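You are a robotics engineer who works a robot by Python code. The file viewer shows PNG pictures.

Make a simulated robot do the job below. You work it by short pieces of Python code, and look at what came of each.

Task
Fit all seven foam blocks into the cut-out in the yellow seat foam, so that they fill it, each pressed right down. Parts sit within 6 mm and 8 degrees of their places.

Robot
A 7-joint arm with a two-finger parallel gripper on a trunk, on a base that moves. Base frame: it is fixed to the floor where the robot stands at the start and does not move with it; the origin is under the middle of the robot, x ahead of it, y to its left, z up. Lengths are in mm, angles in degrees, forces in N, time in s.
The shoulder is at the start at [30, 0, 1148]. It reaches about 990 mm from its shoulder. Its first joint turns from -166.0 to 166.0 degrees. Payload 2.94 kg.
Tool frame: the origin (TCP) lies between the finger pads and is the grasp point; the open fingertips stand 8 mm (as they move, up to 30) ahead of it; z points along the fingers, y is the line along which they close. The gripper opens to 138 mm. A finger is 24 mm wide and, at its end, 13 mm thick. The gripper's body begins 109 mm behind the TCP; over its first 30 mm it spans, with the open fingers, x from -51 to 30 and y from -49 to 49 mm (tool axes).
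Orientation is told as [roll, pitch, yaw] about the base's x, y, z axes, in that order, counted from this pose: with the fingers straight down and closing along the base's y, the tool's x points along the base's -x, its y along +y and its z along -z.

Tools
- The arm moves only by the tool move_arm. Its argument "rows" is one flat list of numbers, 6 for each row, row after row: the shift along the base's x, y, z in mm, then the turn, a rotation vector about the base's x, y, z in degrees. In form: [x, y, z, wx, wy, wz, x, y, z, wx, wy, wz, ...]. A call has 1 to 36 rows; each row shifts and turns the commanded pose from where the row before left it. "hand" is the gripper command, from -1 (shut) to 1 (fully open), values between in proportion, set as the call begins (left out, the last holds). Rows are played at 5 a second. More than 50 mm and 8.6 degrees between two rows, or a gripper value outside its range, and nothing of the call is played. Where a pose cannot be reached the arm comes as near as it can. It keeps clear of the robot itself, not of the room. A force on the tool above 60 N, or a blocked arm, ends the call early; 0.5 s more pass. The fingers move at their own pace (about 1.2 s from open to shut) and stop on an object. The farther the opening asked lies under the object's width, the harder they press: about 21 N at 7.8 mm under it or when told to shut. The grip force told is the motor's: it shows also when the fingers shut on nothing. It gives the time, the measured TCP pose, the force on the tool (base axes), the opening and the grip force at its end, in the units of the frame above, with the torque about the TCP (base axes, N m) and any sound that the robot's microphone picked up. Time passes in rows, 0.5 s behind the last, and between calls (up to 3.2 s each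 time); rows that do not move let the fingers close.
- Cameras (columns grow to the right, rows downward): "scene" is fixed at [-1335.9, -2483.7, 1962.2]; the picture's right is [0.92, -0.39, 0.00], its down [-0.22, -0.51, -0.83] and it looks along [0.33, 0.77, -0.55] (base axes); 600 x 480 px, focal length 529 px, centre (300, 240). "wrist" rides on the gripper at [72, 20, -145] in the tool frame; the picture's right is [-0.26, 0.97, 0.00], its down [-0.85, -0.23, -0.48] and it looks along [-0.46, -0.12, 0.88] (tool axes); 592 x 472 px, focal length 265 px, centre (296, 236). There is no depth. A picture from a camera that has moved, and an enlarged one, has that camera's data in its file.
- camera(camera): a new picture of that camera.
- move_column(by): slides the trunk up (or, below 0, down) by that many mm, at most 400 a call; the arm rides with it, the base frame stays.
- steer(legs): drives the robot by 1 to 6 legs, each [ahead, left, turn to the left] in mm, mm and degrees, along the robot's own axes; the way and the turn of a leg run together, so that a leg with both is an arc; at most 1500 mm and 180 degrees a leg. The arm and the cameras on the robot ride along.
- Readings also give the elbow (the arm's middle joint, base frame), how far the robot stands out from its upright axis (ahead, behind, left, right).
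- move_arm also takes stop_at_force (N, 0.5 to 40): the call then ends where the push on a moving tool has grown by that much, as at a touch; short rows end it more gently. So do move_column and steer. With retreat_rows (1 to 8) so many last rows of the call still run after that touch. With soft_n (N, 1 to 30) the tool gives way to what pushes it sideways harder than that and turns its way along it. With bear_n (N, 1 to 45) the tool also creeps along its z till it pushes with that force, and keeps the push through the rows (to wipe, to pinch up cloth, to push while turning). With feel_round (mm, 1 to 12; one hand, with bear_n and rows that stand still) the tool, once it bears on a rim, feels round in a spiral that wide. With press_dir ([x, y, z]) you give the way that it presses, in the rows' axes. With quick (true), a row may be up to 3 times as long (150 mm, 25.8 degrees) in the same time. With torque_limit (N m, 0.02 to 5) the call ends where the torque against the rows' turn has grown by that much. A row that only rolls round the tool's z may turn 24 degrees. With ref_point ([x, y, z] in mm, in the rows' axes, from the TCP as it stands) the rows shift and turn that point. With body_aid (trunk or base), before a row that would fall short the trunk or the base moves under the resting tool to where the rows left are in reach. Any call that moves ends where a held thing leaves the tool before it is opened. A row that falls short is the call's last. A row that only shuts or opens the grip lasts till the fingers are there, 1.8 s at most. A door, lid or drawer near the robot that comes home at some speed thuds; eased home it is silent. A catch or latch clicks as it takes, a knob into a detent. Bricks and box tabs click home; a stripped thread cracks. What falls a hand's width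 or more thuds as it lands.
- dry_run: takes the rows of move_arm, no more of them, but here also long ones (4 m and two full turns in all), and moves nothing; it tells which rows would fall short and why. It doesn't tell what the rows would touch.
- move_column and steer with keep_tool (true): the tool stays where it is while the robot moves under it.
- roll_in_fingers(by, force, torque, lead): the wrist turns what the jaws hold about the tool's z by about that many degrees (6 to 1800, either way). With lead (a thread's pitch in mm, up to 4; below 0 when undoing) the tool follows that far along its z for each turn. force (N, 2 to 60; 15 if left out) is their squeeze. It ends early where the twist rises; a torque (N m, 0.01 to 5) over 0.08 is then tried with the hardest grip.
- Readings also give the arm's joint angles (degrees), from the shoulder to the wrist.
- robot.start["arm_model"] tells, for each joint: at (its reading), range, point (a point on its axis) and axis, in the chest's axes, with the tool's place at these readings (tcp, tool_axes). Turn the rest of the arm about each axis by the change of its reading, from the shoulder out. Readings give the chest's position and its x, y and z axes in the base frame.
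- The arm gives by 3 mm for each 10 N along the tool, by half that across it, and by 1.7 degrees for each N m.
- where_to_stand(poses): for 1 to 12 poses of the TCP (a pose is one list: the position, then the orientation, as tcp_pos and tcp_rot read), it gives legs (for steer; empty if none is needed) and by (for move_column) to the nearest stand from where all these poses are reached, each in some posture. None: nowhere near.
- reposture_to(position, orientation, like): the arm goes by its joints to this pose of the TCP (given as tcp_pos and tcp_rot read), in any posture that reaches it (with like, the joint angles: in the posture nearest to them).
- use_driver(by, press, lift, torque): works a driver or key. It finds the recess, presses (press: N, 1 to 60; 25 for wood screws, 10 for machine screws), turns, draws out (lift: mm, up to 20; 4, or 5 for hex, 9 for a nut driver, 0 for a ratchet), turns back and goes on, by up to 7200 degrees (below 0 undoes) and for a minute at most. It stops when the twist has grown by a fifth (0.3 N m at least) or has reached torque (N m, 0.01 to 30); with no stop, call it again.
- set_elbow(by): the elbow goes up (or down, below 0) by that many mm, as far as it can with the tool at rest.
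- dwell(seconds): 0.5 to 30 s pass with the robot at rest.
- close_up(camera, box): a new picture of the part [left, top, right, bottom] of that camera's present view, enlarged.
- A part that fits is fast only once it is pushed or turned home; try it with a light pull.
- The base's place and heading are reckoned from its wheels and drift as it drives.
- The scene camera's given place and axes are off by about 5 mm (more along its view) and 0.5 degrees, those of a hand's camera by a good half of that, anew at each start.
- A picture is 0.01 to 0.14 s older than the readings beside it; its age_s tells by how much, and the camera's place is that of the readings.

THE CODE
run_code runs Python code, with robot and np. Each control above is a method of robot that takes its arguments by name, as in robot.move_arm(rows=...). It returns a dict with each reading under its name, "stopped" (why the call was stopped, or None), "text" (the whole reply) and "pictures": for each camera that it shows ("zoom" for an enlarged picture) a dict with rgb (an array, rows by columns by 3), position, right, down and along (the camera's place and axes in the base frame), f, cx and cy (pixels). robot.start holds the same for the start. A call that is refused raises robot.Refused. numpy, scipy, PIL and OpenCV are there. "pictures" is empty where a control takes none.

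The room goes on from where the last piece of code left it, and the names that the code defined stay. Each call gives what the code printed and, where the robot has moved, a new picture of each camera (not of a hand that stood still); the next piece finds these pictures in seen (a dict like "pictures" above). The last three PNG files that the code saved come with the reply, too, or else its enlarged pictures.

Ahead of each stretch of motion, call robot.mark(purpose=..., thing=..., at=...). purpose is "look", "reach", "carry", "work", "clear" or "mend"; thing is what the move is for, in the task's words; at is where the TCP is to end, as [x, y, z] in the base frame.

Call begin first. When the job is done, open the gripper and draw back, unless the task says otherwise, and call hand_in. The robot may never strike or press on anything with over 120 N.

Request:
begin()

```text
The code runs in /workdir/runs/start0.
t: 0.0
tcp_pos: [326.2, -283.7, 1148.0]
tcp_rot: [-0.1, 0.1, 0.1]
ft_force: [-0.1, -0.1, -0.1]
wrist_torque: [-0.01, 0.03, 0.02]
width: 137.9
grip_force: 0.1
joint angles: [31.4, 5.6, -13.3, 103.7, 1.4, 70.8, -45.1]
elbow: [82.3, -42.9, 1502.3]
trunk travel left (down, up): [-368.0, 86.0]
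robot x, y, heading: [-0.5, -0.8, -0.2]
stands out: [377.0, 283.0, 283.0, 377.0]
chest position: [1.4, 1.1, 1147.0]
chest axes: [[1.0, 0.0, 0.0], [0.0, 1.0, 0.0], [0.0, 0.0, 1.0]]
at 0 s; pictures: scene, wrist
```

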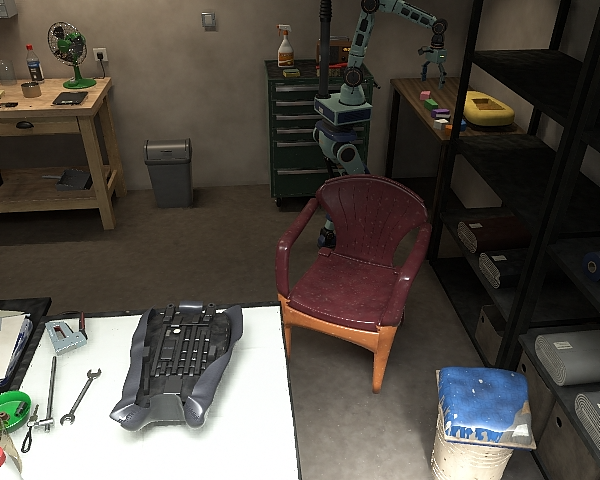

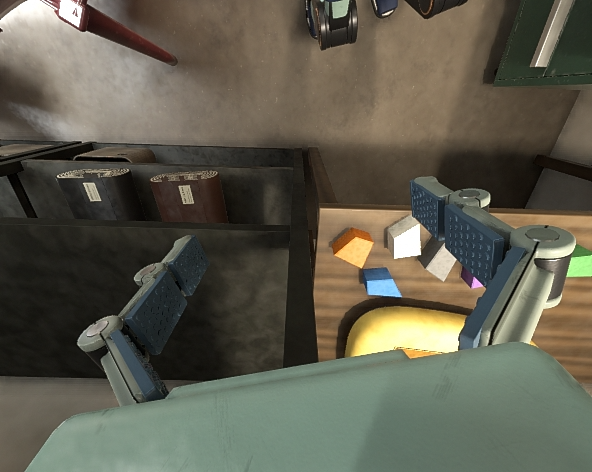

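```python
s=robot.start
for k,v in s.items():
    if k not in('pictures',): print(k,v)
for c,p in s['pictures'].items():
    print(c,{k:v for k,v in p.items() if k!='rgb'})
z1=robot.close_up(camera='scene',box=[410,60,530,156])
z2=robot.close_up(camera='wrist',box=[310,180,592,405])
print({k:v for k,v in z1['pictures']['zoom'].items() if k!='rgb'}, z1['pictures']['zoom']['rgb'].shape)
```

```text
stopped None
text t: 0.0
tcp_pos: [326.2, -283.7, 1148.0]
tcp_rot: [-0.1, 0.1, 0.1]
ft_force: [-0.1, -0.1, -0.1]
wrist_torque: [-0.01, 0.03, 0.02]
width: 137.9
grip_force: 0.1
joint angles: [31.4, 5.6, -13.3, 103.7, 1.4, 70.8, -45.1]
elbow: [82.3, -42.9, 1502.3]
trunk travel left (down, up): [-368.0, 86.0]
robot x, y, heading: [-0.5, -0.8, -0.2]
stands out: [377.0, 283.0, 283.0, 377.0]
chest position: [1.4, 1.1, 1147.0]
chest axes: [[1.0, 0.0, 0.0], [0.0, 1.0, 0.0], [0.0, 0.0, 1.0]]
t 0.0
tcp_pos [326.2, -283.7, 1148.0]
tcp_rot [-0.1, 0.1, 0.1]
ft_force [-0.1, -0.1, -0.1]
wrist_torque [-0.01, 0.03, 0.02]
width 137.9
grip_force 0.1
joint angles [31.4, 5.6, -13.3, 103.7, 1.4, 70.8, -45.1]
elbow [82.3, -42.9, 1502.3]
trunk travel left (down, up) [-368.0, 86.0]
robot x, y, heading [-0.5, -0.8, -0.2]
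stands out [377.0, 283.0, 283.0, 377.0]
chest position [1.4, 1.1, 1147.0]
chest axes [[1.0, 0.0, 0.0], [0.0, 1.0, 0.0], [0.0, 0.0, 1.0]]
arm_model {'at': [31.45, 5.65, -13.29, 103.74, 1.37, 70.77, -45.13], 'range': [[-164.0, 164.0], [-84.0, 118.0], [-147.0, 147.0], [2.0, 147.0], [-164.0, 164.0], [-115.0, 115.0], [-172.0, 172.0]], 'point': [[30.0, 0.0, -140.0], [30.0, 0.0, 0.0], [39.1, -5.6, 107.5], [84.4, -42.5, 355.0], [167.5, -124.8, 350.4], [326.1, -284.1, 272.0], [326.1, -284.1, 202.0]], 'axis': [[0.0, 0.0, -1.0], [0.5217, 0.8531, 0.0], [0.084, -0.0514, 0.9951], [0.7028, 0.711, -0.0226], [0.6662, -0.6691, -0.3294], [0.7086, 0.7056, 0.0], [0.0, 0.0001, -1.0]], 'slides': [False, False, False, False, False, False, False], 'tcp': [326.1, -284.0, 0.0], 'tool_axes': [[-1.0, -0.0001, 0.0], [-0.0001, 1.0, 0.0001], [0.0, 0.0001, -1.0]]}
scene {'position': array([-1335.9, -2483.7,  1962.2]), 'right': array([ 0.9208, -0.3901,  0.    ]), 'down': array([-0.2156, -0.509 , -0.8333]), 'along': array([ 0.3251,  0.7673, -0.5528]), 'f': 528.7, 'cx': 300.0, 'cy': 240.0, 'age_s': 0.102}
wrist {'position': array([ 254.7, -264.8, 1293. ]), 'right': array([ 2.634e-01,  9.647e-01, -2.000e-04]), 'down': array([ 0.8481, -0.2315,  0.4767]), 'along': array([ 0.4598, -0.1257, -0.8791]), 'f': 264.6, 'cx': 296.0, 'cy': 236.0, 'age_s': 0.107}
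{'position': array([-1335.9, -2483.7,  1962.2]), 'right': array([ 0.9208, -0.3901,  0.    ]), 'down': array([-0.2156, -0.509 , -0.8333]), 'along': array([ 0.3251,  0.7673, -0.5528]), 'f': 2643.6, 'cx': -550.0, 'cy': 900.0, 'age_s': 0.102} (480, 600, 3)
at 0 s; pictures: 002_zoom.png, 003_zoom.png
```

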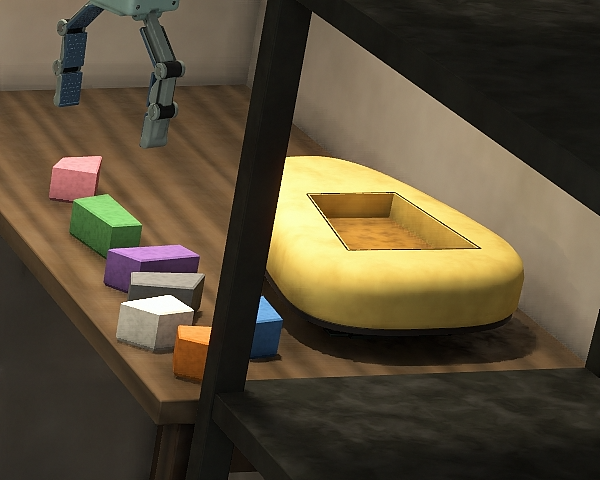

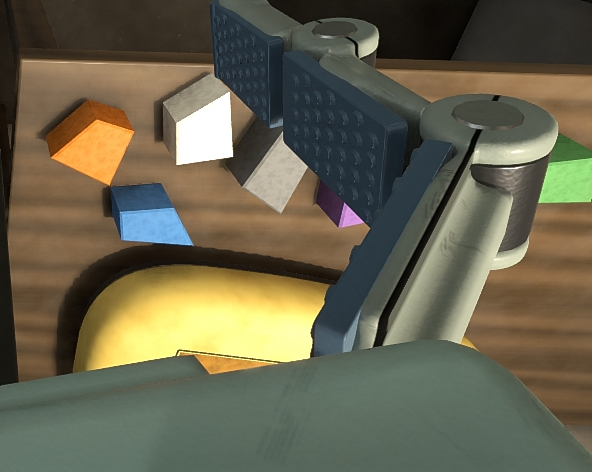

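```python
import cv2, pickle, os
from PIL import Image
from scipy.spatial.transform import Rotation as Rot
def ray(p,u,v):
    d=np.array(p['along'])+np.array(p['right'])*(u-p['cx'])/p['f']+np.array(p['down'])*(v-p['cy'])/p['f']
    return np.array(p['position'],float),d/np.linalg.norm(d)
def onz(p,u,v,z):
    o,d=ray(p,u,v); return o+d*(z-o[2])/d[2]
def proj(p,X):
    d=np.array(X,float)-p['position']
    return np.stack([p['cx']+p['f']*(d@p['right'])/(d@p['along']),p['cy']+p['f']*(d@p['down'])/(d@p['along'])],-1)
def tri(obs):
    A=np.zeros((3,3));b=np.zeros(3)
    for p,u,v in obs:
        o,d=ray(p,u,v);M=np.eye(3)-np.outer(d,d);A+=M;b+=M@o
    X=np.linalg.solve(A,b)
    return X,[np.round(proj(p,X)-[u,v],1) for p,u,v in obs]
S1=z1['pictures']['zoom'];W1=z2['pictures']['zoom']
def zoom(cam,box):
    return robot.close_up(camera=cam,box=[int(b) for b in box])['pictures']['zoom']
S2=zoom('scene',[412,82,482,138])
S3=zoom('scene',[455,82,525,138])
W2=zoom('wrist',[320,200,450,304])
print(tri([(S1,193,310),(W1,176,164)]))
print(tri([(S1,348,250),(W1,179,351)]))
print(tri([(S1,160,401),(W1,22,60)]))
print(os.listdir('.'))
```

```text
(array([ 577.95292948, -153.55439547,  855.06660869]), [array([ 3.4, -1.4]), array([ 0.8, -4.2])])
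(array([ 755.87487646, -187.55383781,  914.7179857 ]), [array([ 3.7, -3.6]), array([-0.6, -5.9])])
(array([ 457.77762533, -269.9143057 ,  808.4239286 ]), [array([ 3.5, -0.9]), array([ 1., -4.])])
['now.json', '.link', '.new', '.mark', '.shown', 'printed.txt', 'pics']
at 0 s; pictures: 004_zoom.png, 005_zoom.png, 006_zoom.png
```

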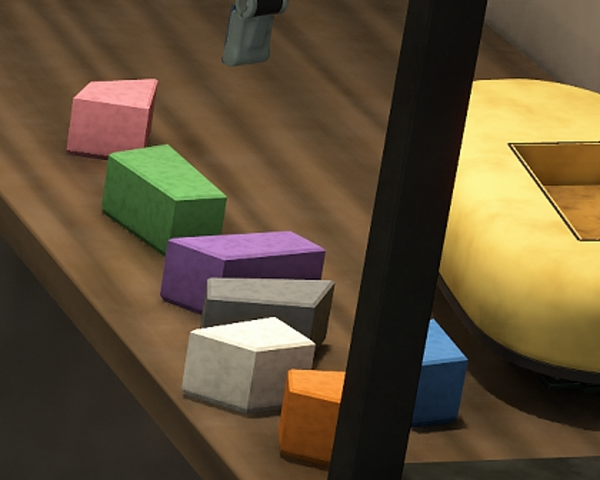

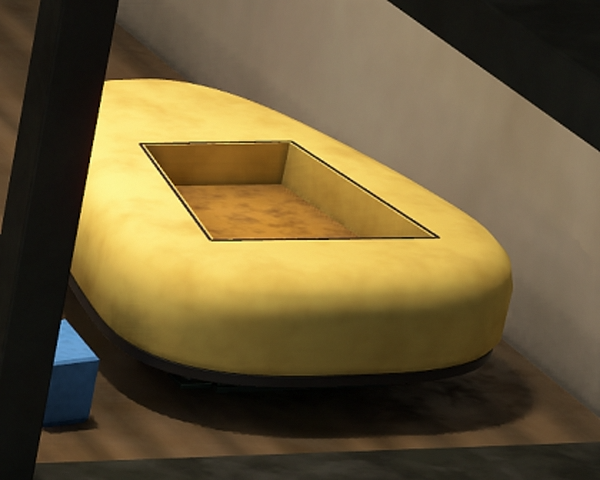

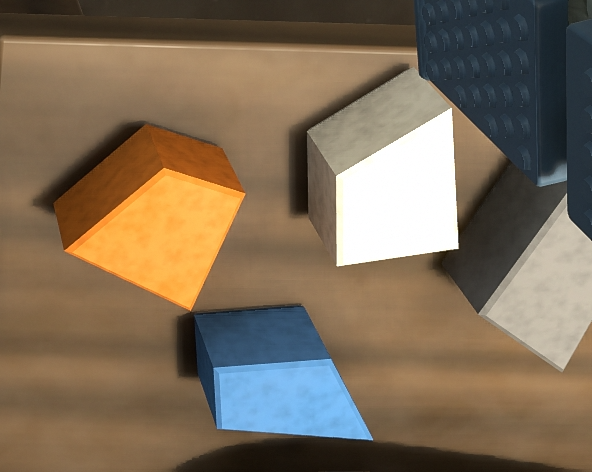

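```python
np.set_printoptions(precision=1,suppress=True)
for n,pts in dict(pink=[(73,98),(92,82),(157,79),(149,108)],green=[(109,153),(166,145),(226,197),(175,202)],purple=[(169,239),(292,231),(325,251),(224,260)],grey=[(208,279),(334,281),(315,307),(206,299)],white=[(190,332),(274,317),(314,344),(255,350)]).items():
    print(n,np.array([onz(S2,u,v,860) for u,v in pts])[:,:2].tolist())
print('cut',np.array([onz(S3,u,v,915) for u,v in [(140,144),(292,141),(439,237),(211,240)]]))
for n,pts in dict(orange=[(65,250),(163,168),(245,193),(192,311)],white=[(337,176),(452,108),(458,248),(337,266)],blue=[(214,367),(332,359),(373,439),(217,429)]).items():
    print(n,np.array([onz(W2,u,v,860) for u,v in pts])[:,:2])
W0=s['pictures']['wrist'];S0=s['pictures']['scene']
for uv in [(305,148),(303,227),(292,227),(316,360),(283,365),(0,225)]:
    print(uv,onz(W0,*uv,810),onz(W0,*uv,0))
S4=zoom('scene',[330,0,600,216])
W3=zoom('wrist',[150,120,450,400])
```

```text
pink [[701.152505888911, 323.07775851713996], [735.9221396279095, 349.53240043656797], [785.7363755238866, 336.23535683039927], [740.5469645916846, 281.0278155336064]]
green [[654.6877403122896, 206.75785891274745], [703.4469126972997, 205.3660387798609], [677.5980541069491, 94.07304391736352], [637.8993433587218, 99.49865270750979]]
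purple [[589.8393159156781, 37.424450734059064], [678.7816712211009, 17.293027921711655], [675.7313834133727, -25.01133319058863], [600.590103479431, -12.49842564755545]]
grey [[568.6412681973629, -39.160465858676616], [645.7584554540035, -76.01674737173607], [603.8639403153493, -111.89964403339809], [544.9476889238224, -70.58976688848679]]
white [[499.1019493240203, -117.76026900781017], [567.2064615067798, -116.62002790577662], [562.013456515602, -168.08275018036602], [519.5810892964623, -161.83464241005868]]
cut [[ 823.6  -20.5  915. ]
 [ 925.8  -56.9  915. ]
 [ 887.1 -250.9  915. ]
 [ 743.7 -196.4  915. ]]
orange [[ 541.2 -266.6]
 [ 512.6 -219.9]
 [ 533.3 -188.9]
 [ 587.  -219. ]]
white [[ 535.2 -151.2]
 [ 515.8 -104. ]
 [ 584.3 -104.7]
 [ 580.  -155.4]]
blue [[ 620.4 -214. ]
 [ 629.8 -162.2]
 [ 682.1 -148.1]
 [ 656.9 -217.7]]
(305, 148) [ 341.6 -272.2  810. ] [ 487.3 -284.6    0. ]
(303, 227) [ 490.9 -314.6  810. ] [ 887.1 -398.1    0. ]
(292, 227) [ 485.  -336.2  810. ] [ 871.3 -456.     0. ]
(316, 360) [ 900.8 -383.6  810. ] [1984.3 -582.8    0. ]
(283, 365) [ 897.3 -478.4  810. ] [1974.9 -836.6    0. ]
(0, 225) [ 324.5 -907.2  810. ] [  441.6 -1984.5     0. ]
at 0 s; pictures: 007_zoom.png, 008_zoom.png
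```

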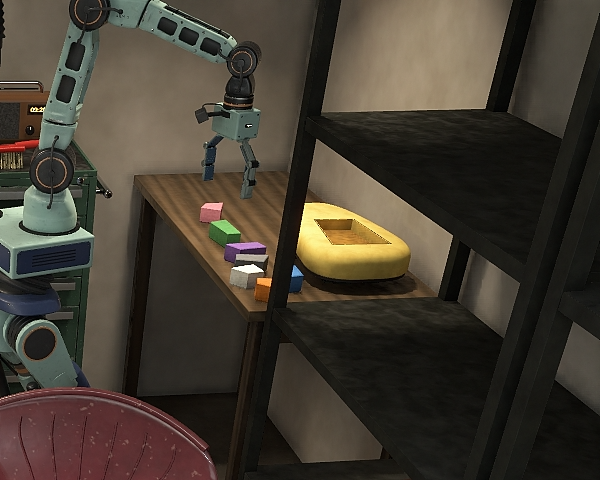

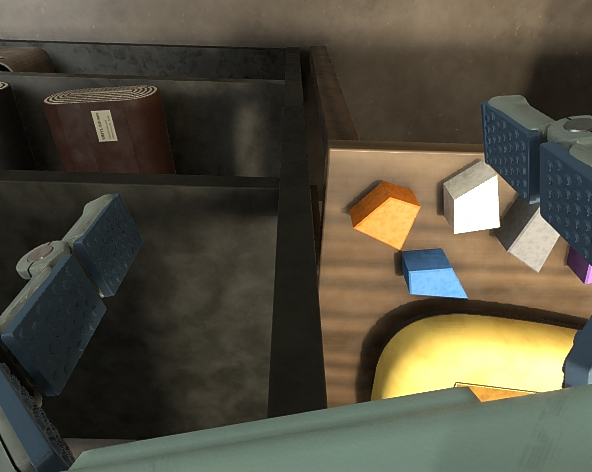

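```python
W4=zoom('wrist',[280,0,592,249])
S5=zoom('scene',[250,60,470,280])
for n,uv in dict(wheel=(335,47),wheel2=(430,17),chest=(495,85),chest2=(592,84),legL=(535,158),legR=(314,149),chair=(175,62)).items():
    print(n,onz(W0,*uv,0),onz(W0,*uv,80))
print(tri([(S1,215,400),(W0,292,227)]))
poses=[[545,-225,835,0,0,0],[740,320,835,0,0,0],[880,-210,900,0,0,0],[900,-70,900,0,0,0],[880,-210,990,0,0,0],[900,-70,990,0,0,0]]
print(robot.where_to_stand(poses=poses))
```

```text
wheel [141.1 -72.    0. ] [148.1 -83.9  80. ]
wheel2 [144.3 298.    0. ] [151.1 263.2  80. ]
chest [450.  557.2   0. ] [437.9 506.4  80. ]
chest2 [554.4 953.4   0. ] [535.8 878.   80. ]
legL [822.3 767.1   0. ] [787.2 703.3  80. ]
legR [ 502.9 -244.8    0. ] [ 487.6 -246.    80. ]
chair [  17.9 -714.4    0. ] [  32.6 -686.6   80. ]
(array([ 475.5, -333.3,  830.1]), [array([0. , 0.1]), array([0., 0.])])
{'stopped': None, 'text': 'legs: [[375.0, 75.0, 0.0]]\nby: 0.0', 'legs': [[375.0, 75.0, 0.0]], 'by': 0.0, 'pictures': {}}
at 0 s; pictures: scene, wrist, 009_zoom.png, 010_zoom.png
```

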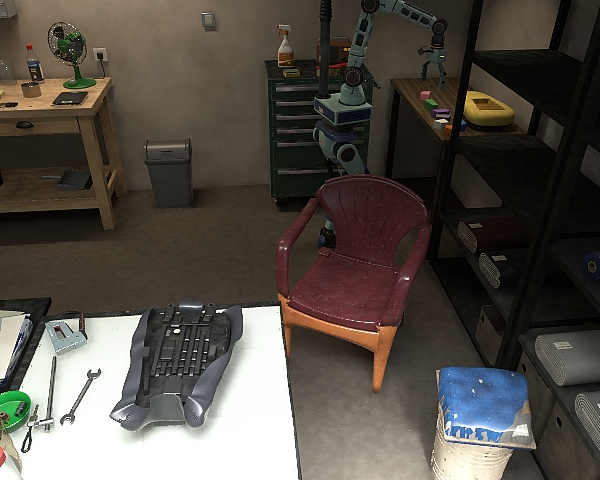

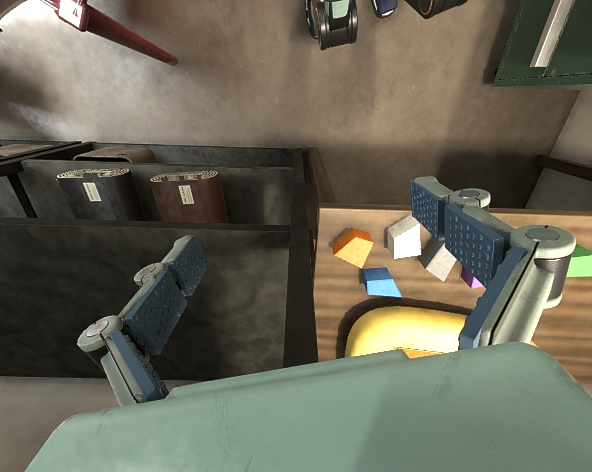

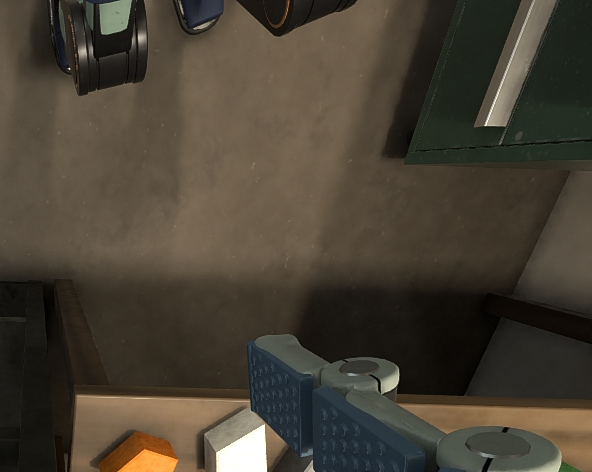

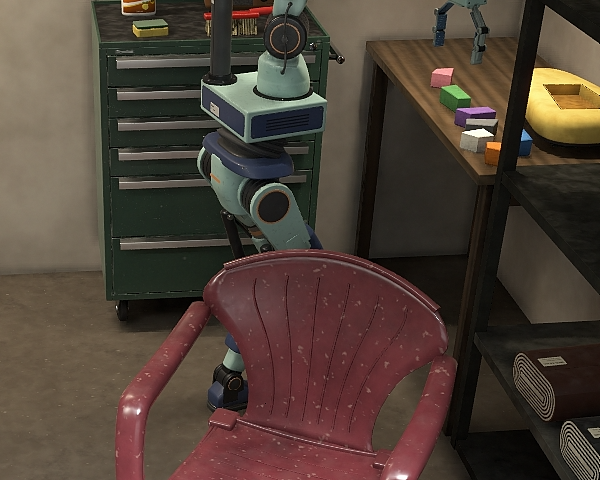

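```python
def show(r):
    print({k:r[k] for k in ('stopped','t','tcp_pos','tcp_rot','ft_force','wrist_torque','width','grip_force','joint angles','elbow','robot x, y, heading','chest position') if k in r})
robot.mark(purpose='reach',thing='foam blocks on the table',at=[687,-40,1115])
d=np.array([51,169,-33.]);w=np.array([.1,.2,.23,.22,.17,.08])
r=robot.move_arm(rows=[float(x) for k in w for x in [*(d*k),0,0,0]]);show(r)
r=robot.steer(legs=[[310,75,0]]);show(r);print(r['text'])
```

```text
{'stopped': None, 't': 1.7, 'tcp_pos': [376.9, -113.2, 1115.2], 'tcp_rot': [-0.2, 0.1, 0.1], 'ft_force': [0.8, -0.4, -0.9], 'wrist_torque': [0.0, -0.03, 0.0], 'width': 137.9, 'grip_force': 0.2, 'joint angles': [17.0, 0.1, -1.1, 115.5, -0.2, 64.4, -18.0], 'elbow': [66.2, -12.0, 1507.3], 'robot x, y, heading': [-0.5, -0.8, -0.2], 'chest position': [1.3, 1.1, 1147.0]}
{'stopped': None, 't': 4.0, 'tcp_pos': [687.2, -37.8, 1115.7], 'tcp_rot': [-0.1, 0.1, 0.1], 'ft_force': [0.1, -0.7, 0.3], 'wrist_torque': [-0.02, 0.01, 0.03], 'width': 137.9, 'grip_force': 0.0, 'joint angles': [17.1, 0.1, -1.2, 115.5, 0.0, 64.4, -18.3], 'elbow': [373.6, 66.6, 1509.6], 'robot x, y, heading': [309.9, 77.2, 0.1], 'chest position': [310.5, 76.0, 1147.3]}
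t: 4.0
tcp_pos: [687.2, -37.8, 1115.7]
tcp_rot: [-0.1, 0.1, 0.1]
ft_force: [0.1, -0.7, 0.3]
wrist_torque: [-0.02, 0.01, 0.03]
width: 137.9
grip_force: 0.0
joint angles: [17.1, 0.1, -1.2, 115.5, 0.0, 64.4, -18.3]
elbow: [373.6, 66.6, 1509.6]
trunk travel left (down, up): [-368.0, 86.0]
robot x, y, heading: [309.9, 77.2, 0.1]
stands out: [428.0, 283.0, 283.0, 283.0]
chest position: [310.5, 76.0, 1147.3]
chest axes: [[1.0, 0.0006, -0.0002], [-0.0006, 1.0, 0.0], [0.0002, 0.0, 1.0]]
at 4 s; pictures: scene, wrist
```

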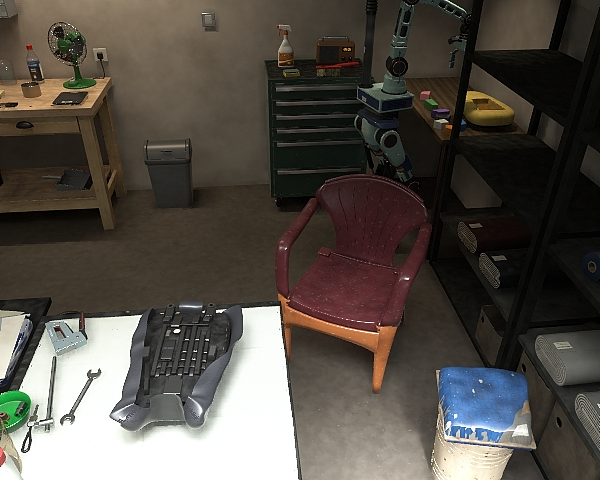

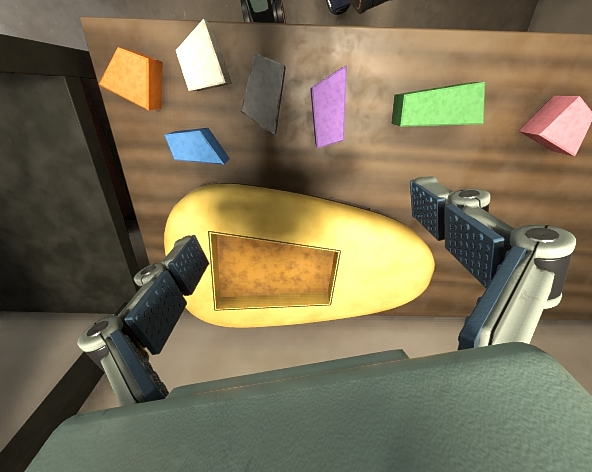

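```python
rA=r; WA=seen['wrist']
def zc(u,v,w=100):
    h=w*472/592
    l=min(max(u-w/2,0),592-w);t=min(max(v-h/2,0),472-h)
    return zoom('wrist',[l,t,l+w,t+h])
A={}
A['orange']=zc(130,78);A['white']=zc(203,55);A['blue']=zc(197,146)
print({k:v for k,v in A['orange'].items() if k!='rgb'})
```

```text
{'position': array([ 615.5,  -19.7, 1259.2]), 'right': array([0.3, 1. , 0. ]), 'down': array([ 0.8, -0.2,  0.5]), 'along': array([ 0.5, -0.1, -0.9]), 'f': 1566.4, 'cx': 1278.7, 'cy': 1174.3, 'age_s': 0.111}
at 4 s; pictures: 016_zoom.png, 017_zoom.png, 018_zoom.png
```

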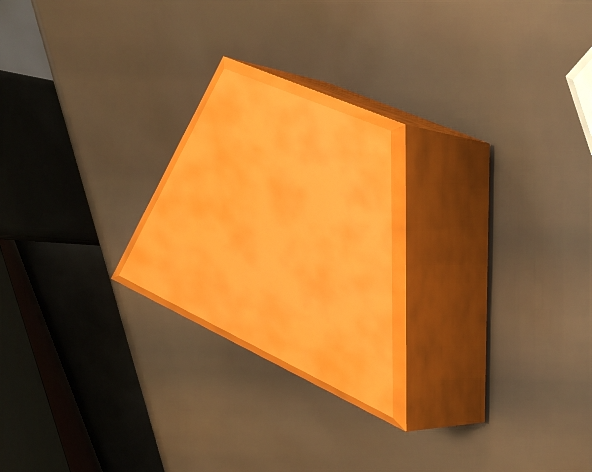

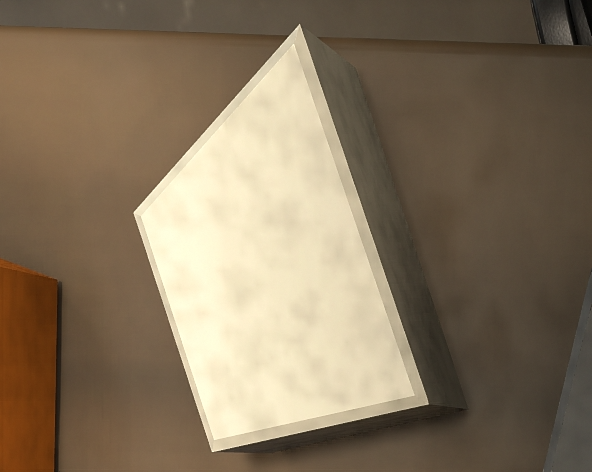

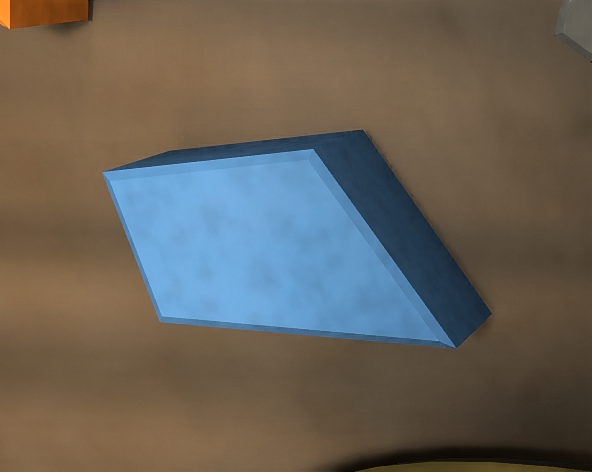

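```python
A['grey']=zc(263,94,110);A['purple']=zc(329,107,112);A['green']=zc(438,105,110)
```

```text
at 4 s; pictures: 019_zoom.png, 020_zoom.png, 021_zoom.png
```

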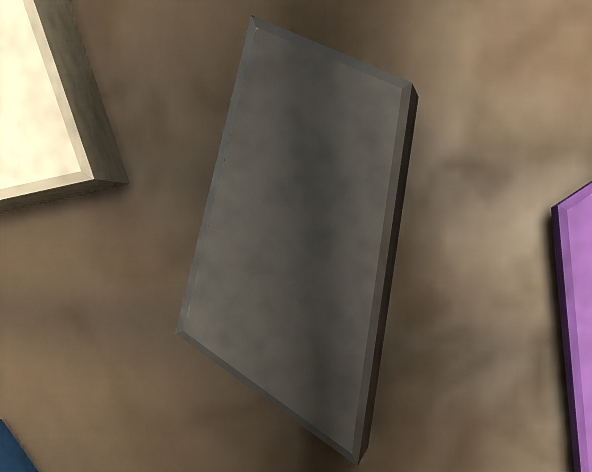

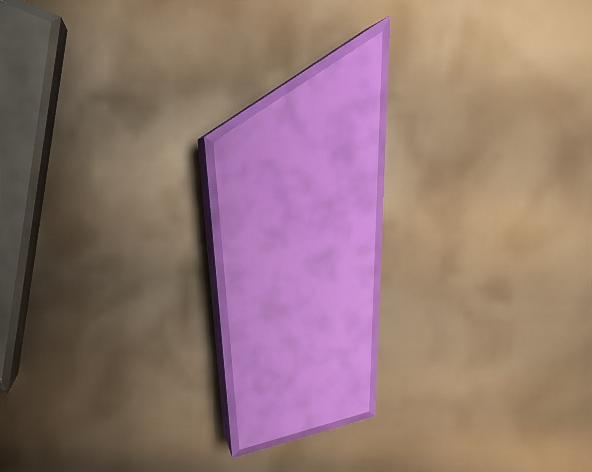

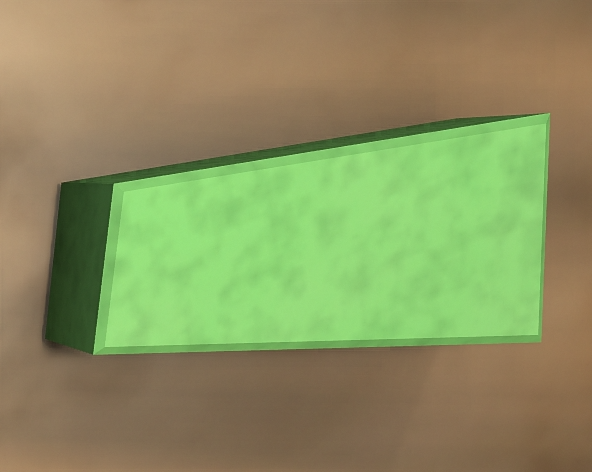

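```python
A['pink']=zc(555,125);A['cut']=zc(274,271,150)
```

```text
at 4 s; pictures: 022_zoom.png, 023_zoom.png
```

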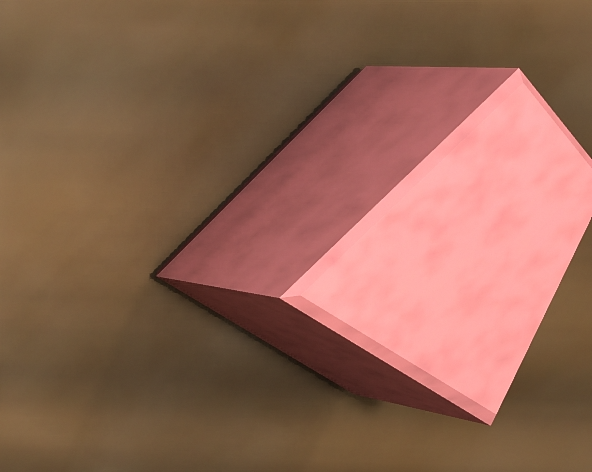

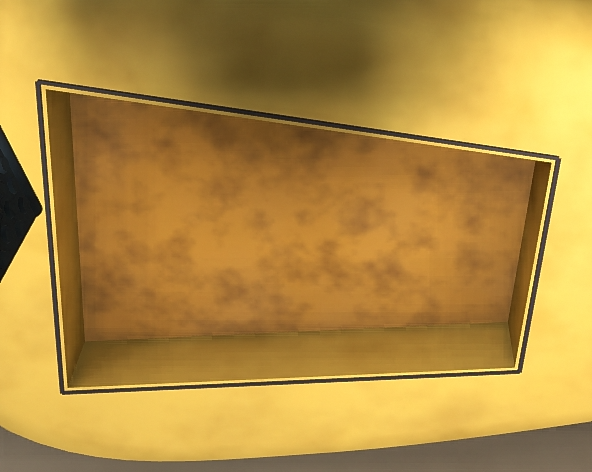

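```python
np.set_printoptions(precision=2,suppress=True)
def isect(a,b,c,d):
    a,b,c,d=[np.array(x,float) for x in (a,b,c,d)]
    t=np.linalg.solve(np.stack([b-a,c-d],1),c-a)[0];return a+t*(b-a)
pixA=dict(orange=[(111,278),(223,56),(406,124),(407,431)],white=[(134,212),(300,24),(429,404),(212,452)],blue=[(103,172),(314,149),(457,348),(160,322)],
 grey=[(251,15),(412,83),(358,465),(176,333)],purple=[(204,137),(389,16),(375,415),(232,457)],green=[(114,183),(550,113),(541,342),(93,355)],
 pink=[(280,297),(519,68),tuple(isect((519,68),(592,160),(492,425),(592,216))),(492,425)],cut=[(46,90),(551,162),(515,367),(67,387)])
pix0=dict(orange=[(65,250),(163,168),(245,193),(192,311)],white=[(337,176),(452,108),(458,248),(337,266)],blue=[(214,367),(332,359),(373,439),(217,429)])
for n in pix0:
    for a,b in zip(pix0[n],pixA[n]): print(n,tri([(W2,*a),(A[n],*b)]))
print('bottom orange',tri([(W2,221,146),(A['orange'],490,143)]))
print('bottom blue',tri([(W2,302,306),(A['blue'],364,130)]))
print('cut mark',tri([(W1,179,350.5),(A['cut'],36,80)]))
for a,b in zip([(211,240),(140,143),(292,141),(439,237)],[(36,80),(561,157),(521,373),(61,394)]): print('cut',tri([(S3,*a),(A['cut'],*b)]))
print('floor',tri([(S3,283,183),(A['cut'],508,322)]))
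def desc(P):
    P=np.array(P)[:,:2];n=len(P);E=np.roll(P,-1,0)-P;L=np.linalg.norm(E,axis=1)
    ang=[np.degrees(np.arccos(-E[i]@E[i-1]/L[i]/L[i-1])) for i in range(n)]
    ar=.5*np.sum(P[:,0]*np.roll(P[:,1],-1)-P[:,1]*np.roll(P[:,0],-1))
    return 'L',L.round(1),'ang',np.round(ang,1),'area',round(ar)
PA={n:np.array([onz(A[n],u,v,915 if n=='cut' else 858) for u,v in pixA[n]]) for n in pixA}
for n in PA: print(n,PA[n][:,:2].round(1).tolist(),desc(PA[n]))
print(sum(desc(PA[n])[-1] for n in PA if n!='cut'))
```

```text
orange (array([ 539.33, -266.02,  861.9 ]), [array([ 1.1, -1.4]), array([-1.9,  3.1])])
orange (array([ 510.62, -219.36,  862.14]), [array([ 1.5, -1.8]), array([-2.4,  4.3])])
orange (array([ 531.17, -188.6 ,  862.32]), [array([ 1.5, -1.7]), array([-2.3,  4. ])])
orange (array([ 583.95, -218.58,  862.96]), [array([ 1.4, -1.9]), array([-2.6,  4. ])])
white (array([ 532.54, -151.52,  863.31]), [array([ 1.4, -1.4]), array([-2. ,  3.6])])
white (array([ 513.21, -104.88,  863.77]), [array([ 1.2, -1.1]), array([-1.7,  3.2])])
white (array([ 580.97, -105.46,  863.65]), [array([ 1.5, -1.4]), array([-2.3,  3.5])])
white (array([ 576.94, -155.55,  863.23]), [array([ 1.4, -1.5]), array([-2.2,  3.5])])
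blue (array([ 617.46, -213.56,  862.4 ]), [array([ 1.4, -1.9]), array([-2.5,  3.8])])
blue (array([ 625.89, -162.3 ,  863.6 ]), [array([ 1.5, -1.8]), array([-2.6,  3.8])])
blue (array([ 678.41, -148.06,  862.77]), [array([ 1.5, -2. ]), array([-2.8,  3.9])])
blue (array([ 653.12, -217.15,  862.77]), [array([ 1.6, -2.3]), array([-3. ,  4.4])])
bottom orange (array([ 530.82, -188.72,  821.35]), [array([ 1.1, -1.3]), array([-1.7,  3. ])])
bottom blue (array([ 626.24, -162.98,  821.85]), [array([ 1.8, -2.1]), array([-3. ,  4.4])])
cut mark (array([ 751.66, -188.25,  922.36]), [array([ 0.8, -1.6]), array([-2.8,  4.1])])
cut (array([ 752.18, -189.86,  912.72]), [array([ 3.4, -1.4]), array([ 1.5, -5.7])])
cut (array([837.66,  -7.35, 910.75]), [array([ 3.3, -1.2]), array([ 1.3, -5.5])])
cut (array([940.66, -44.53, 911.4 ]), [array([ 4.4, -2.9]), array([ 0.8, -7.8])])
cut (array([ 898.03, -242.95,  913.16]), [array([ 4.3, -3.2]), array([ 1.5, -7.6])])
floor (array([937.72, -46.52, 881.52]), [array([ 3.6, -2. ]), array([ 0.8, -5.7])])
orange [[538.2, -267.7], [509.1, -220.6], [529.8, -189.6], [583.0, -220.1]] ('L', array([55.4, 37.2, 61.3, 65.4]), 'ang', array([ 75. , 114.4,  94. ,  76.5]), 'area', -2889)
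white [[531.0, -152.6], [511.4, -105.6], [580.0, -106.0], [576.0, -156.6]] ('L', array([50.9, 68.6, 50.8, 45.1]), 'ang', array([117.7,  67. ,  85.7,  89.5]), 'area', -2755)
blue [[616.9, -214.7], [625.5, -163.4], [678.5, -148.6], [652.8, -218.3]] ('L', array([52. , 55. , 74.3, 36.1]), 'ang', array([ 86.2, 115.1,  54.2, 104.5]), 'area', -2595)
grey [[558.8, -58.0], [581.4, -25.6], [659.8, -63.5], [617.3, -98.9]] ('L', array([39.5, 87.1, 55.3, 71.3]), 'ang', array([ 90.1,  99.1,  65.5, 105.3]), 'area', -3603)
purple [[615.1, 1.8], [601.9, 51.0], [691.6, 31.3], [692.2, -8.8]] ('L', array([50.8, 91.8, 40.1, 77.8]), 'ang', array([112.8,  62.7, 103.2,  81.3]), 'area', -3619)
green [[655.3, 119.5], [667.8, 223.1], [721.5, 224.2], [694.2, 111.2]] ('L', array([104.3,  53.8, 116.3,  39.8]), 'ang', array([95.1, 98.1, 75.1, 91.7]), 'area', -5090)
pink [[757.2, 302.0], [718.6, 346.5], [749.7, 372.1], [803.7, 358.2]] ('L', array([58.8, 40.3, 55.7, 72.9]), 'ang', array([ 80.6,  88.5, 126.1,  64.8]), 'area', -3022)
cut [[758.2, -188.4], [838.5, -12.6], [937.6, -47.4], [897.3, -240.0]] ('L', array([193.2, 105. , 196.8, 148.4]), 'ang', array([85.8, 95.2, 97.5, 81.4]), 'area', -24535)
-23573
at 4 s; pictures: none, as the robot has not moved
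```

```python
from scipy.ndimage import map_coordinates, gaussian_filter1d
from scipy.optimize import least_squares, linprog
def edge_pts(p,a,b,rad=3.5,nseg=8,t0=.08,t1=.92,ming=1.0):
    im=p['rgb'].astype(float);H,Wd=im.shape[:2]
    a=np.array(a,float);b=np.array(b,float);e=b-a;L=np.linalg.norm(e);n=np.array([-e[1],e[0]])/L
    ss=np.arange(-rad-2,rad+2.01,.25);out=[]
    ts=np.linspace(t0,t1,nseg+1)
    for i in range(nseg):
        tt=np.linspace(ts[i],ts[i+1],max(3,int(L*(ts[i+1]-ts[i]))))
        P=a+tt[:,None,None]*e+ss[None,:,None]*n
        if P[...,0].min()<1 or P[...,1].min()<1 or P[...,0].max()>Wd-1 or P[...,1].max()>H-1: continue
        pr=np.stack([map_coordinates(im[...,c],[P[...,1]-.5,P[...,0]-.5],order=1).mean(0) for c in range(3)],1)
        g=np.linalg.norm(gaussian_filter1d(pr,2.5,axis=0,order=1),axis=1)*4
        m=np.abs(ss)<=rad;k=np.argmax(g*m)
        if g[k]<ming or g[k]<g[k-1] or g[k]<g[k+1]: continue
        off=.5*(g[k-1]-g[k+1])/(g[k-1]-2*g[k]+g[k+1]-1e-9)
        out.append(a+tt.mean()*e+(ss[k]+.25*off)*n)
    return np.array(out)
def fit_line(P,tol=.45,minn=3):
    if len(P)<minn: return None
    best=None
    for i in range(len(P)):
        for j in range(i+1,len(P)):
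            e=P[j]-P[i];e/=np.linalg.norm(e);dd=np.abs((P-P[i])@[-e[1],e[0]]);sc=np.minimum(dd,tol).sum()
            if best is None or sc<best[0]: best=(sc,dd<tol)
    Q=P[best[1]]
    if len(Q)<minn: return None
    c=Q.mean(0);e=np.linalg.svd(Q-c)[2][0];t=(Q-c)@e
    return np.array([c+t[0]*e,c+t[-1]*e])
def meas_line(p,a,b,minn=4,**k):
    l=fit_line(edge_pts(p,a,b,**k),minn=minn)
    return l
def meas_poly(p,pix,**k):
    return [meas_line(p,pix[i],pix[(i+1)%4],**k) for i in range(4)]
def corners(ls): return np.array([isect(*ls[i-1],*ls[i]) for i in range(4)])
LA={n:meas_poly(A[n],np.array(pixA[n])+.3,rad=2.2 if n=='cut' else 2.5) for n in pixA}
for n in LA:
    print(n,[l is not None for l in LA[n]], (corners(LA[n])-pixA[n]).round(1).tolist() if all(l is not None for l in LA[n]) else '')
L0={n:meas_poly(W2,np.array(pix0[n])+.3,rad=2) for n in pix0}
for n in L0:
    for a,b in zip(corners(L0[n]),corners(LA[n])): print(n,tri([(W2,*a),(A[n],*b)]))
A['cutL']=zc(240,271,110);A['cutR']=zc(305,275,100)
for p in (W0,WA): print([np.round(p[k],5).tolist() for k in('position','right','down','along')])
```

```text
orange [True, True, True, True] [[-0.1, 0.6], [0.5, 0.1], [-0.2, 0.6], [-0.8, 0.8]]
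white [True, True, True, True] [[-0.7, 0.6], [-0.1, -0.3], [0.4, 0.3], [-0.0, 0.4]]
blue [True, True, True, True] [[-1.2, 0.0], [-0.7, -0.1], [-0.0, 0.8], [-0.1, 0.2]]
grey [True, True, True, True] [[0.3, -0.0], [0.3, -0.2], [-0.1, 1.4], [-0.8, 0.6]]
purple [True, True, True, True] [[0.1, 0.2], [1.4, -1.0], [0.4, 1.1], [0.2, 1.4]]
green [True, True, True, True] [[-0.4, 0.7], [0.3, -0.2], [0.3, 0.3], [0.0, -0.1]]
pink [True, True, True, True] [[-0.8, 1.0], [-0.1, -0.1], [0.5, 0.1], [-1.2, 1.0]]
cut [True, True, True, True] [[-0.4, -0.9], [0.7, 0.6], [-0.3, 0.8], [0.5, 0.9]]
orange (array([ 539.53, -266.41,  861.84]), [array([ 1.4, -1.9]), array([-2.6,  4. ])])
orange (array([ 510.63, -219.09,  862.26]), [array([ 1.3, -1.6]), array([-2.1,  3.8])])
orange (array([ 531.29, -188.45,  862.71]), [array([ 1.4, -1.5]), array([-2.1,  3.7])])
orange (array([ 584.04, -219.03,  862.63]), [array([ 1.5, -1.9]), array([-2.6,  4.1])])
white (array([ 532.58, -151.85,  863.05]), [array([ 1.5, -1.5]), array([-2.2,  3.9])])
white (array([ 513.09, -104.88,  863.6 ]), [array([ 1.1, -1. ]), array([-1.6,  3. ])])
white (array([ 581.08, -105.32,  864.05]), [array([ 1.5, -1.4]), array([-2.3,  3.6])])
white (array([ 577.08, -155.66,  863.3 ]), [array([ 1.5, -1.7]), array([-2.4,  3.9])])
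blue (array([ 617.45, -213.83,  862.63]), [array([ 1.5, -2.1]), array([-2.8,  4.2])])
blue (array([ 625.9 , -162.66,  863.23]), [array([ 1.6, -2. ]), array([-2.8,  4.2])])
blue (array([ 678.5 , -147.94,  863.58]), [array([ 1.6, -2.1]), array([-2.9,  4.2])])
blue (array([ 653.16, -217.26,  862.51]), [array([ 1.5, -2.2]), array([-2.9,  4.2])])
[[254.7, -264.8, 1293.0], [0.2634, 0.9647, -0.0002], [0.8481, -0.2315, 0.4767], [0.4598, -0.1257, -0.8791]]
[[615.5, -19.7, 1259.2], [0.2616, 0.9652, 0.0002], [0.8491, -0.2302, 0.4754], [0.459, -0.1243, -0.8798]]
at 4 s; pictures: 024_zoom.png, 025_zoom.png
```

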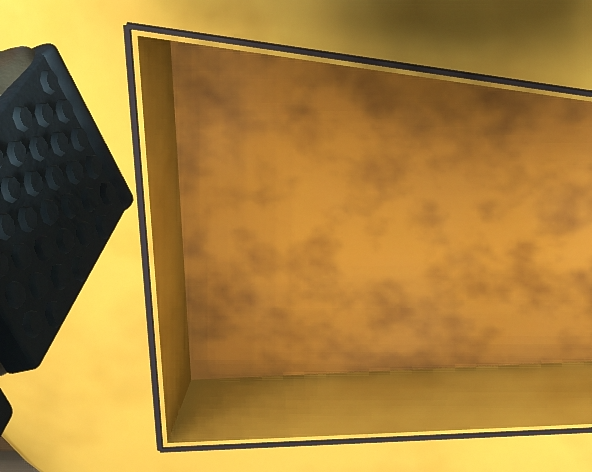

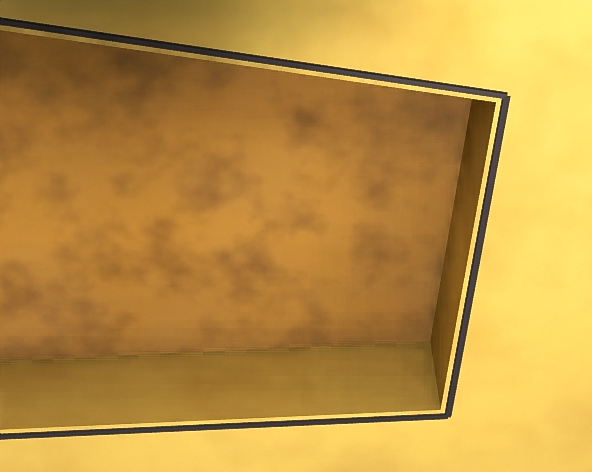

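```python
names=['purple','white','orange','grey','blue','pink','green']
def R2(t): return np.array([[np.cos(t),-np.sin(t)],[np.sin(t),np.cos(t)]])
def cen(P):
    Q=np.roll(P,-1,0);c=P[:,0]*Q[:,1]-P[:,1]*Q[:,0];return ((P+Q)*c[:,None]).sum(0)/3/c.sum()
def nout(P,i):
    e=P[(i+1)%4]-P[i];e=e/np.linalg.norm(e);return np.array([-e[1],e[0]])  # clockwise polygons
# block edge -> wall (0 near,1 narrow,2 far,3 wide)
walls=[('white',1,3),('white',2,0),('purple',3,3),('purple',2,2),('grey',0,0),('orange',2,2),('pink',0,0),('blue',3,2),('green',0,1),('green',1,2),('green',3,0)]
pairs=[('white',0,'purple',0),('grey',2,'orange',0),('pink',2,'blue',1),('white',3,'grey',3),('orange',3,'purple',1),('orange',1,'blue',0),('pink',3,'grey',1),('pink',1,'green',2),('blue',2,'green',2)]
vp=[('grey',3,'purple',1),('purple',1,'grey',3),('blue',1,'grey',1),('grey',2,'blue',0)]
def gaps(Q,C):
    g={}
    for n,i,w in walls:
        if n in Q: g[(n,'wall%d'%w)]=[-(Q[n][k%4]-C[w])@nout(C,w) for k in(i,i+1)]
    for n,i,m,j in pairs:
        if n in Q and m in Q: g[(n,m)]=[(Q[n][k%4]-Q[m][j])@nout(Q[m],j) for k in(i,i+1)]
    for n,i,m,j in vp:
        if n in Q and m in Q: g[(n+'.v',m)]=[(Q[n][i]-Q[m][j])@nout(Q[m],j)]
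    return g
def ang(v): return np.arctan2(v[1],v[0])
def layout(P,C):
    x0=[]
    for n in names:
        _,i,w=[a for a in walls if a[0]==n][0]
        x0+=[*cen(C),(ang(nout(C,w))-ang(nout(P[n],i))+np.pi)%(2*np.pi)-np.pi]
    def mk(x): return {n:(P[n]-cen(P[n]))@R2(x[3*k+2]).T+x[3*k:3*k+2] for k,n in enumerate(names)}
    def f(x): return np.concatenate([np.array(v)-(x[-1] if 'wall' in k[1] else x[-2]) for k,v in gaps(mk(x),C).items()])
    o=least_squares(f,x0+[1,1]);return mk(o.x),o.x,np.sqrt(np.mean(o.fun**2))
P={n:np.array([onz(A[n],u,v,863)[:2] for u,v in corners(LA[n])]) for n in names}
for zc_ in (917,919,921,923):
    C=np.array([onz(A['cut'],u,v,zc_)[:2] for u,v in corners(LA['cut'])])
    Q,x,e=layout(P,C);print(zc_,x[-2:],e)
C=np.array([onz(A['cut'],u,v,921)[:2] for u,v in corners(LA['cut'])]);Q,x,e=layout(P,C)
gsides=dict(purple=(3,1),white=(1,3),orange=(3,1),grey=(3,1),blue=(0,2),pink=(3,1),green=(2,0))
def gyaw(Pn,n):
    a,b=gsides[n];y=nout(Pn,b)-nout(Pn,a);return (np.degrees(ang(y))-90+180)%360-180
for k,n in enumerate(names): print(n,cen(P[n]),cen(Q[n]),'yaw pick %.1f place %.1f'%(gyaw(P[n],n),gyaw(Q[n],n)))
cols=dict(purple=(170,80,200),white=(230,230,230),orange=(255,140,30),grey=(120,120,120),blue=(60,130,230),pink=(255,140,160),green=(80,190,70))
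im=np.full((600,800,3),40,np.uint8)
tp=lambda X:np.int32(np.stack([X[:,1]+350,X[:,0]-420],1))
cv2.fillPoly(im,[tp(C)],(200,170,30))
for n in names:
    for X in (P[n],Q[n]): cv2.fillPoly(im,[tp(X)],cols[n])
F138=[zc(185,265,100),zc(432,205,100)]
Image.fromarray(im).save('plan.png');Image.fromarray(np.hstack([F138[0]['rgb'],F138[1]['rgb']])).save('fing.png')
```

```text
917 [1.45 0.78] 0.0783352625404162
919 [1.3  0.46] 0.08066704057430776
921 [1.15 0.14] 0.0851885299809889
923 [ 1.   -0.17] 0.09157738961105352
purple [648.74  19.17] [ 857.1  -199.38] yaw pick -10.2 place -22.6
white [ 550.61 -127.15] [ 791.38 -174.63] yaw pick 177.4 place -22.6
orange [ 543.31 -223.4 ] [ 883.24 -159.63] yaw pick 51.3 place -20.4
grey [606.56 -61.48] [ 824.25 -134.25] yaw pick -30.5 place -20.2
blue [ 644.5  -182.79] [ 887.26 -104.83] yaw pick -104.9 place -21.1
pink [757.37 337.99] [831.12 -87.39] yaw pick 44.9 place -20.9
green [684.7 169.7] [879.11 -53.25] yaw pick 79.8 place -23.1
at 4 s; pictures: plan.png, fing.png
```

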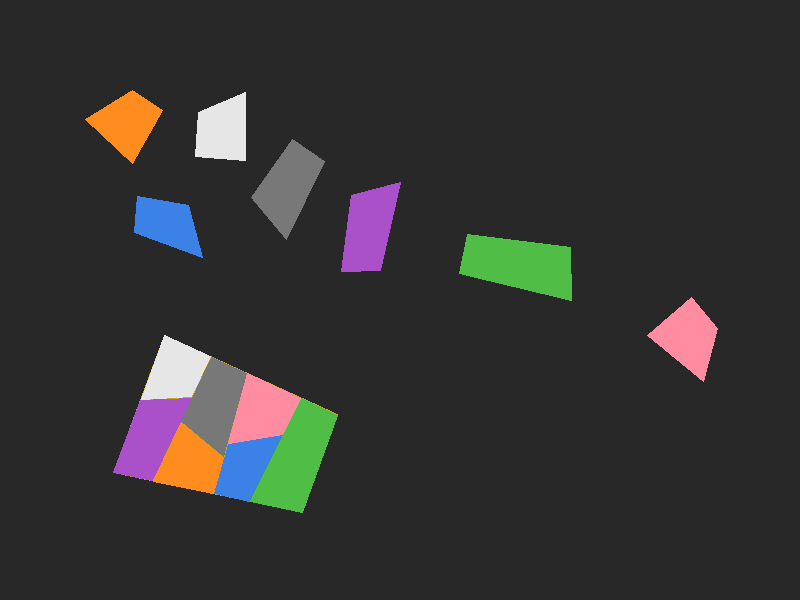

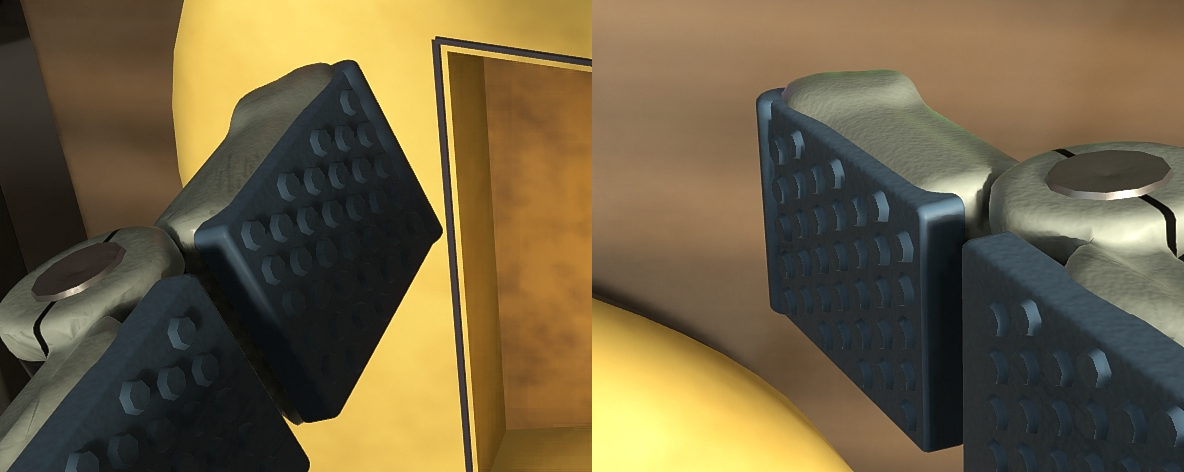

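```python
from scipy.interpolate import BSpline
R0=np.diag([-1.,1,-1])
def Rtool(rpy): return Rot.from_euler('xyz',rpy,degrees=True).as_matrix()@R0
def camR(p):
    M=np.stack([p['right'],p['down'],p['along']],1);U,_,V=np.linalg.svd(M);return U@V
def hand(w): return float(np.clip(w/138*2-1,-1,1))
def path_rows(pts,rv=(0,0,0),vmax=42,wmax=8.2,rspan=(0,1),blend=40,acc=14):
    # pts: way-points (first = where we are); corners are rounded; rv: whole turn (deg), spread over rspan of the way
    pts=[np.array(p,float) for p in pts];D=[pts[0]]
    for i in range(1,len(pts)-1):
        a,b,c=pts[i-1:i+2];la=np.linalg.norm(b-a);lc=np.linalg.norm(c-b)
        p0=b+(a-b)/la*min(blend,la*.5);p2=b+(c-b)/lc*min(blend,lc*.5)
        D+=[(1-t)**2*p0+2*t*(1-t)*b+t*t*p2 for t in np.linspace(0,1,20)]
    D=np.array(D+[pts[-1]]);S=np.r_[0,np.cumsum(np.linalg.norm(np.diff(D,axis=0),axis=1))]
    u=np.linspace(0,1,600);X=np.stack([np.interp(u*S[-1],S,D[:,k]) for k in range(3)],1)
    q=np.clip((u-rspan[0])/(rspan[1]-rspan[0]),0,1);q=.5*q+.5*q*q*(3-2*q);rv=np.array(rv,float)
    c=np.r_[0,np.cumsum(np.maximum(np.linalg.norm(np.diff(X,axis=0),axis=1)/vmax,np.diff(q)*np.linalg.norm(rv)/wmax)+1e-12)]
    a=acc/vmax;n=1
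    while True:
        k=np.arange(n);v=np.minimum(1,np.minimum(k+.7,n-k-.3)*a)
        if v.sum()>=c[-1]: break
        n+=1
    cc=np.r_[0,np.cumsum(v)]/v.sum()*c[-1]
    Xs=np.stack([np.interp(cc,c,X[:,k]) for k in range(3)],1);qs=np.interp(cc,c,q)
    return np.hstack([np.diff(Xs,axis=0),np.diff(qs)[:,None]*rv])
LOG=[];cur=rA
def play(rows,**k):
    global cur
    rows=np.array(rows,float).reshape(-1,6)
    r=robot.move_arm(rows=[float(round(x,4)) for x in rows.ravel()],**k);LOG.append((rows.sum(0),k,r));prev=cur;cur=r
    print('cmd',rows.sum(0).round(2),len(rows),'rows ->',{a:r[a] for a in('stopped','t','tcp_pos','tcp_rot','ft_force','wrist_torque','width','grip_force','joint angles')})
    if 'wrist' in r['pictures']:
        p=r['pictures']['wrist'];print('  cam',p['position'],'tool by cam',*toolpose(p))
    return r
Rhe=R0.T@camR(W0);the=np.array([71.6,19.6,-145.])
def toolpose(p):
    Rt=camR(p)@Rhe.T;return p['position']-Rt@the,Rot.from_matrix(Rt@R0.T).as_euler('xyz',degrees=True)
print(toolpose(WA))
here=toolpose(WA)
g=cen(P['green']);tgt=[*g,930]
rows=path_rows([here[0],[*g,1000],tgt],(0,0,79.8-here[1][2]),rspan=(0,.9))
print(robot.dry_run(rows=rows.ravel().tolist())['text'])
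robot.mark(purpose='reach',thing='green foam block',at=[float(g[0]),float(g[1]),878])
r=play(rows,hand=hand(70))
```

```text
(array([ 686.96,  -39.07, 1114.1 ]), array([0.04, 0.07, 0.11]))
every row is in reach
cmd [  -2.25  208.76 -184.1     0.      0.     79.69] 14 rows -> {'stopped': None, 't': 7.2, 'tcp_pos': [682.8, 173.0, 932.7], 'tcp_rot': [-0.1, 0.0, 79.8], 'ft_force': [1.1, 0.3, -0.4], 'wrist_torque': [0.03, 0.0, -0.02], 'width': 69.7, 'grip_force': 0.0, 'joint angles': [-1.6, 17.9, 15.3, 130.3, -8.7, 32.8, -56.2]}
at 7 s; pictures: scene, wrist
```

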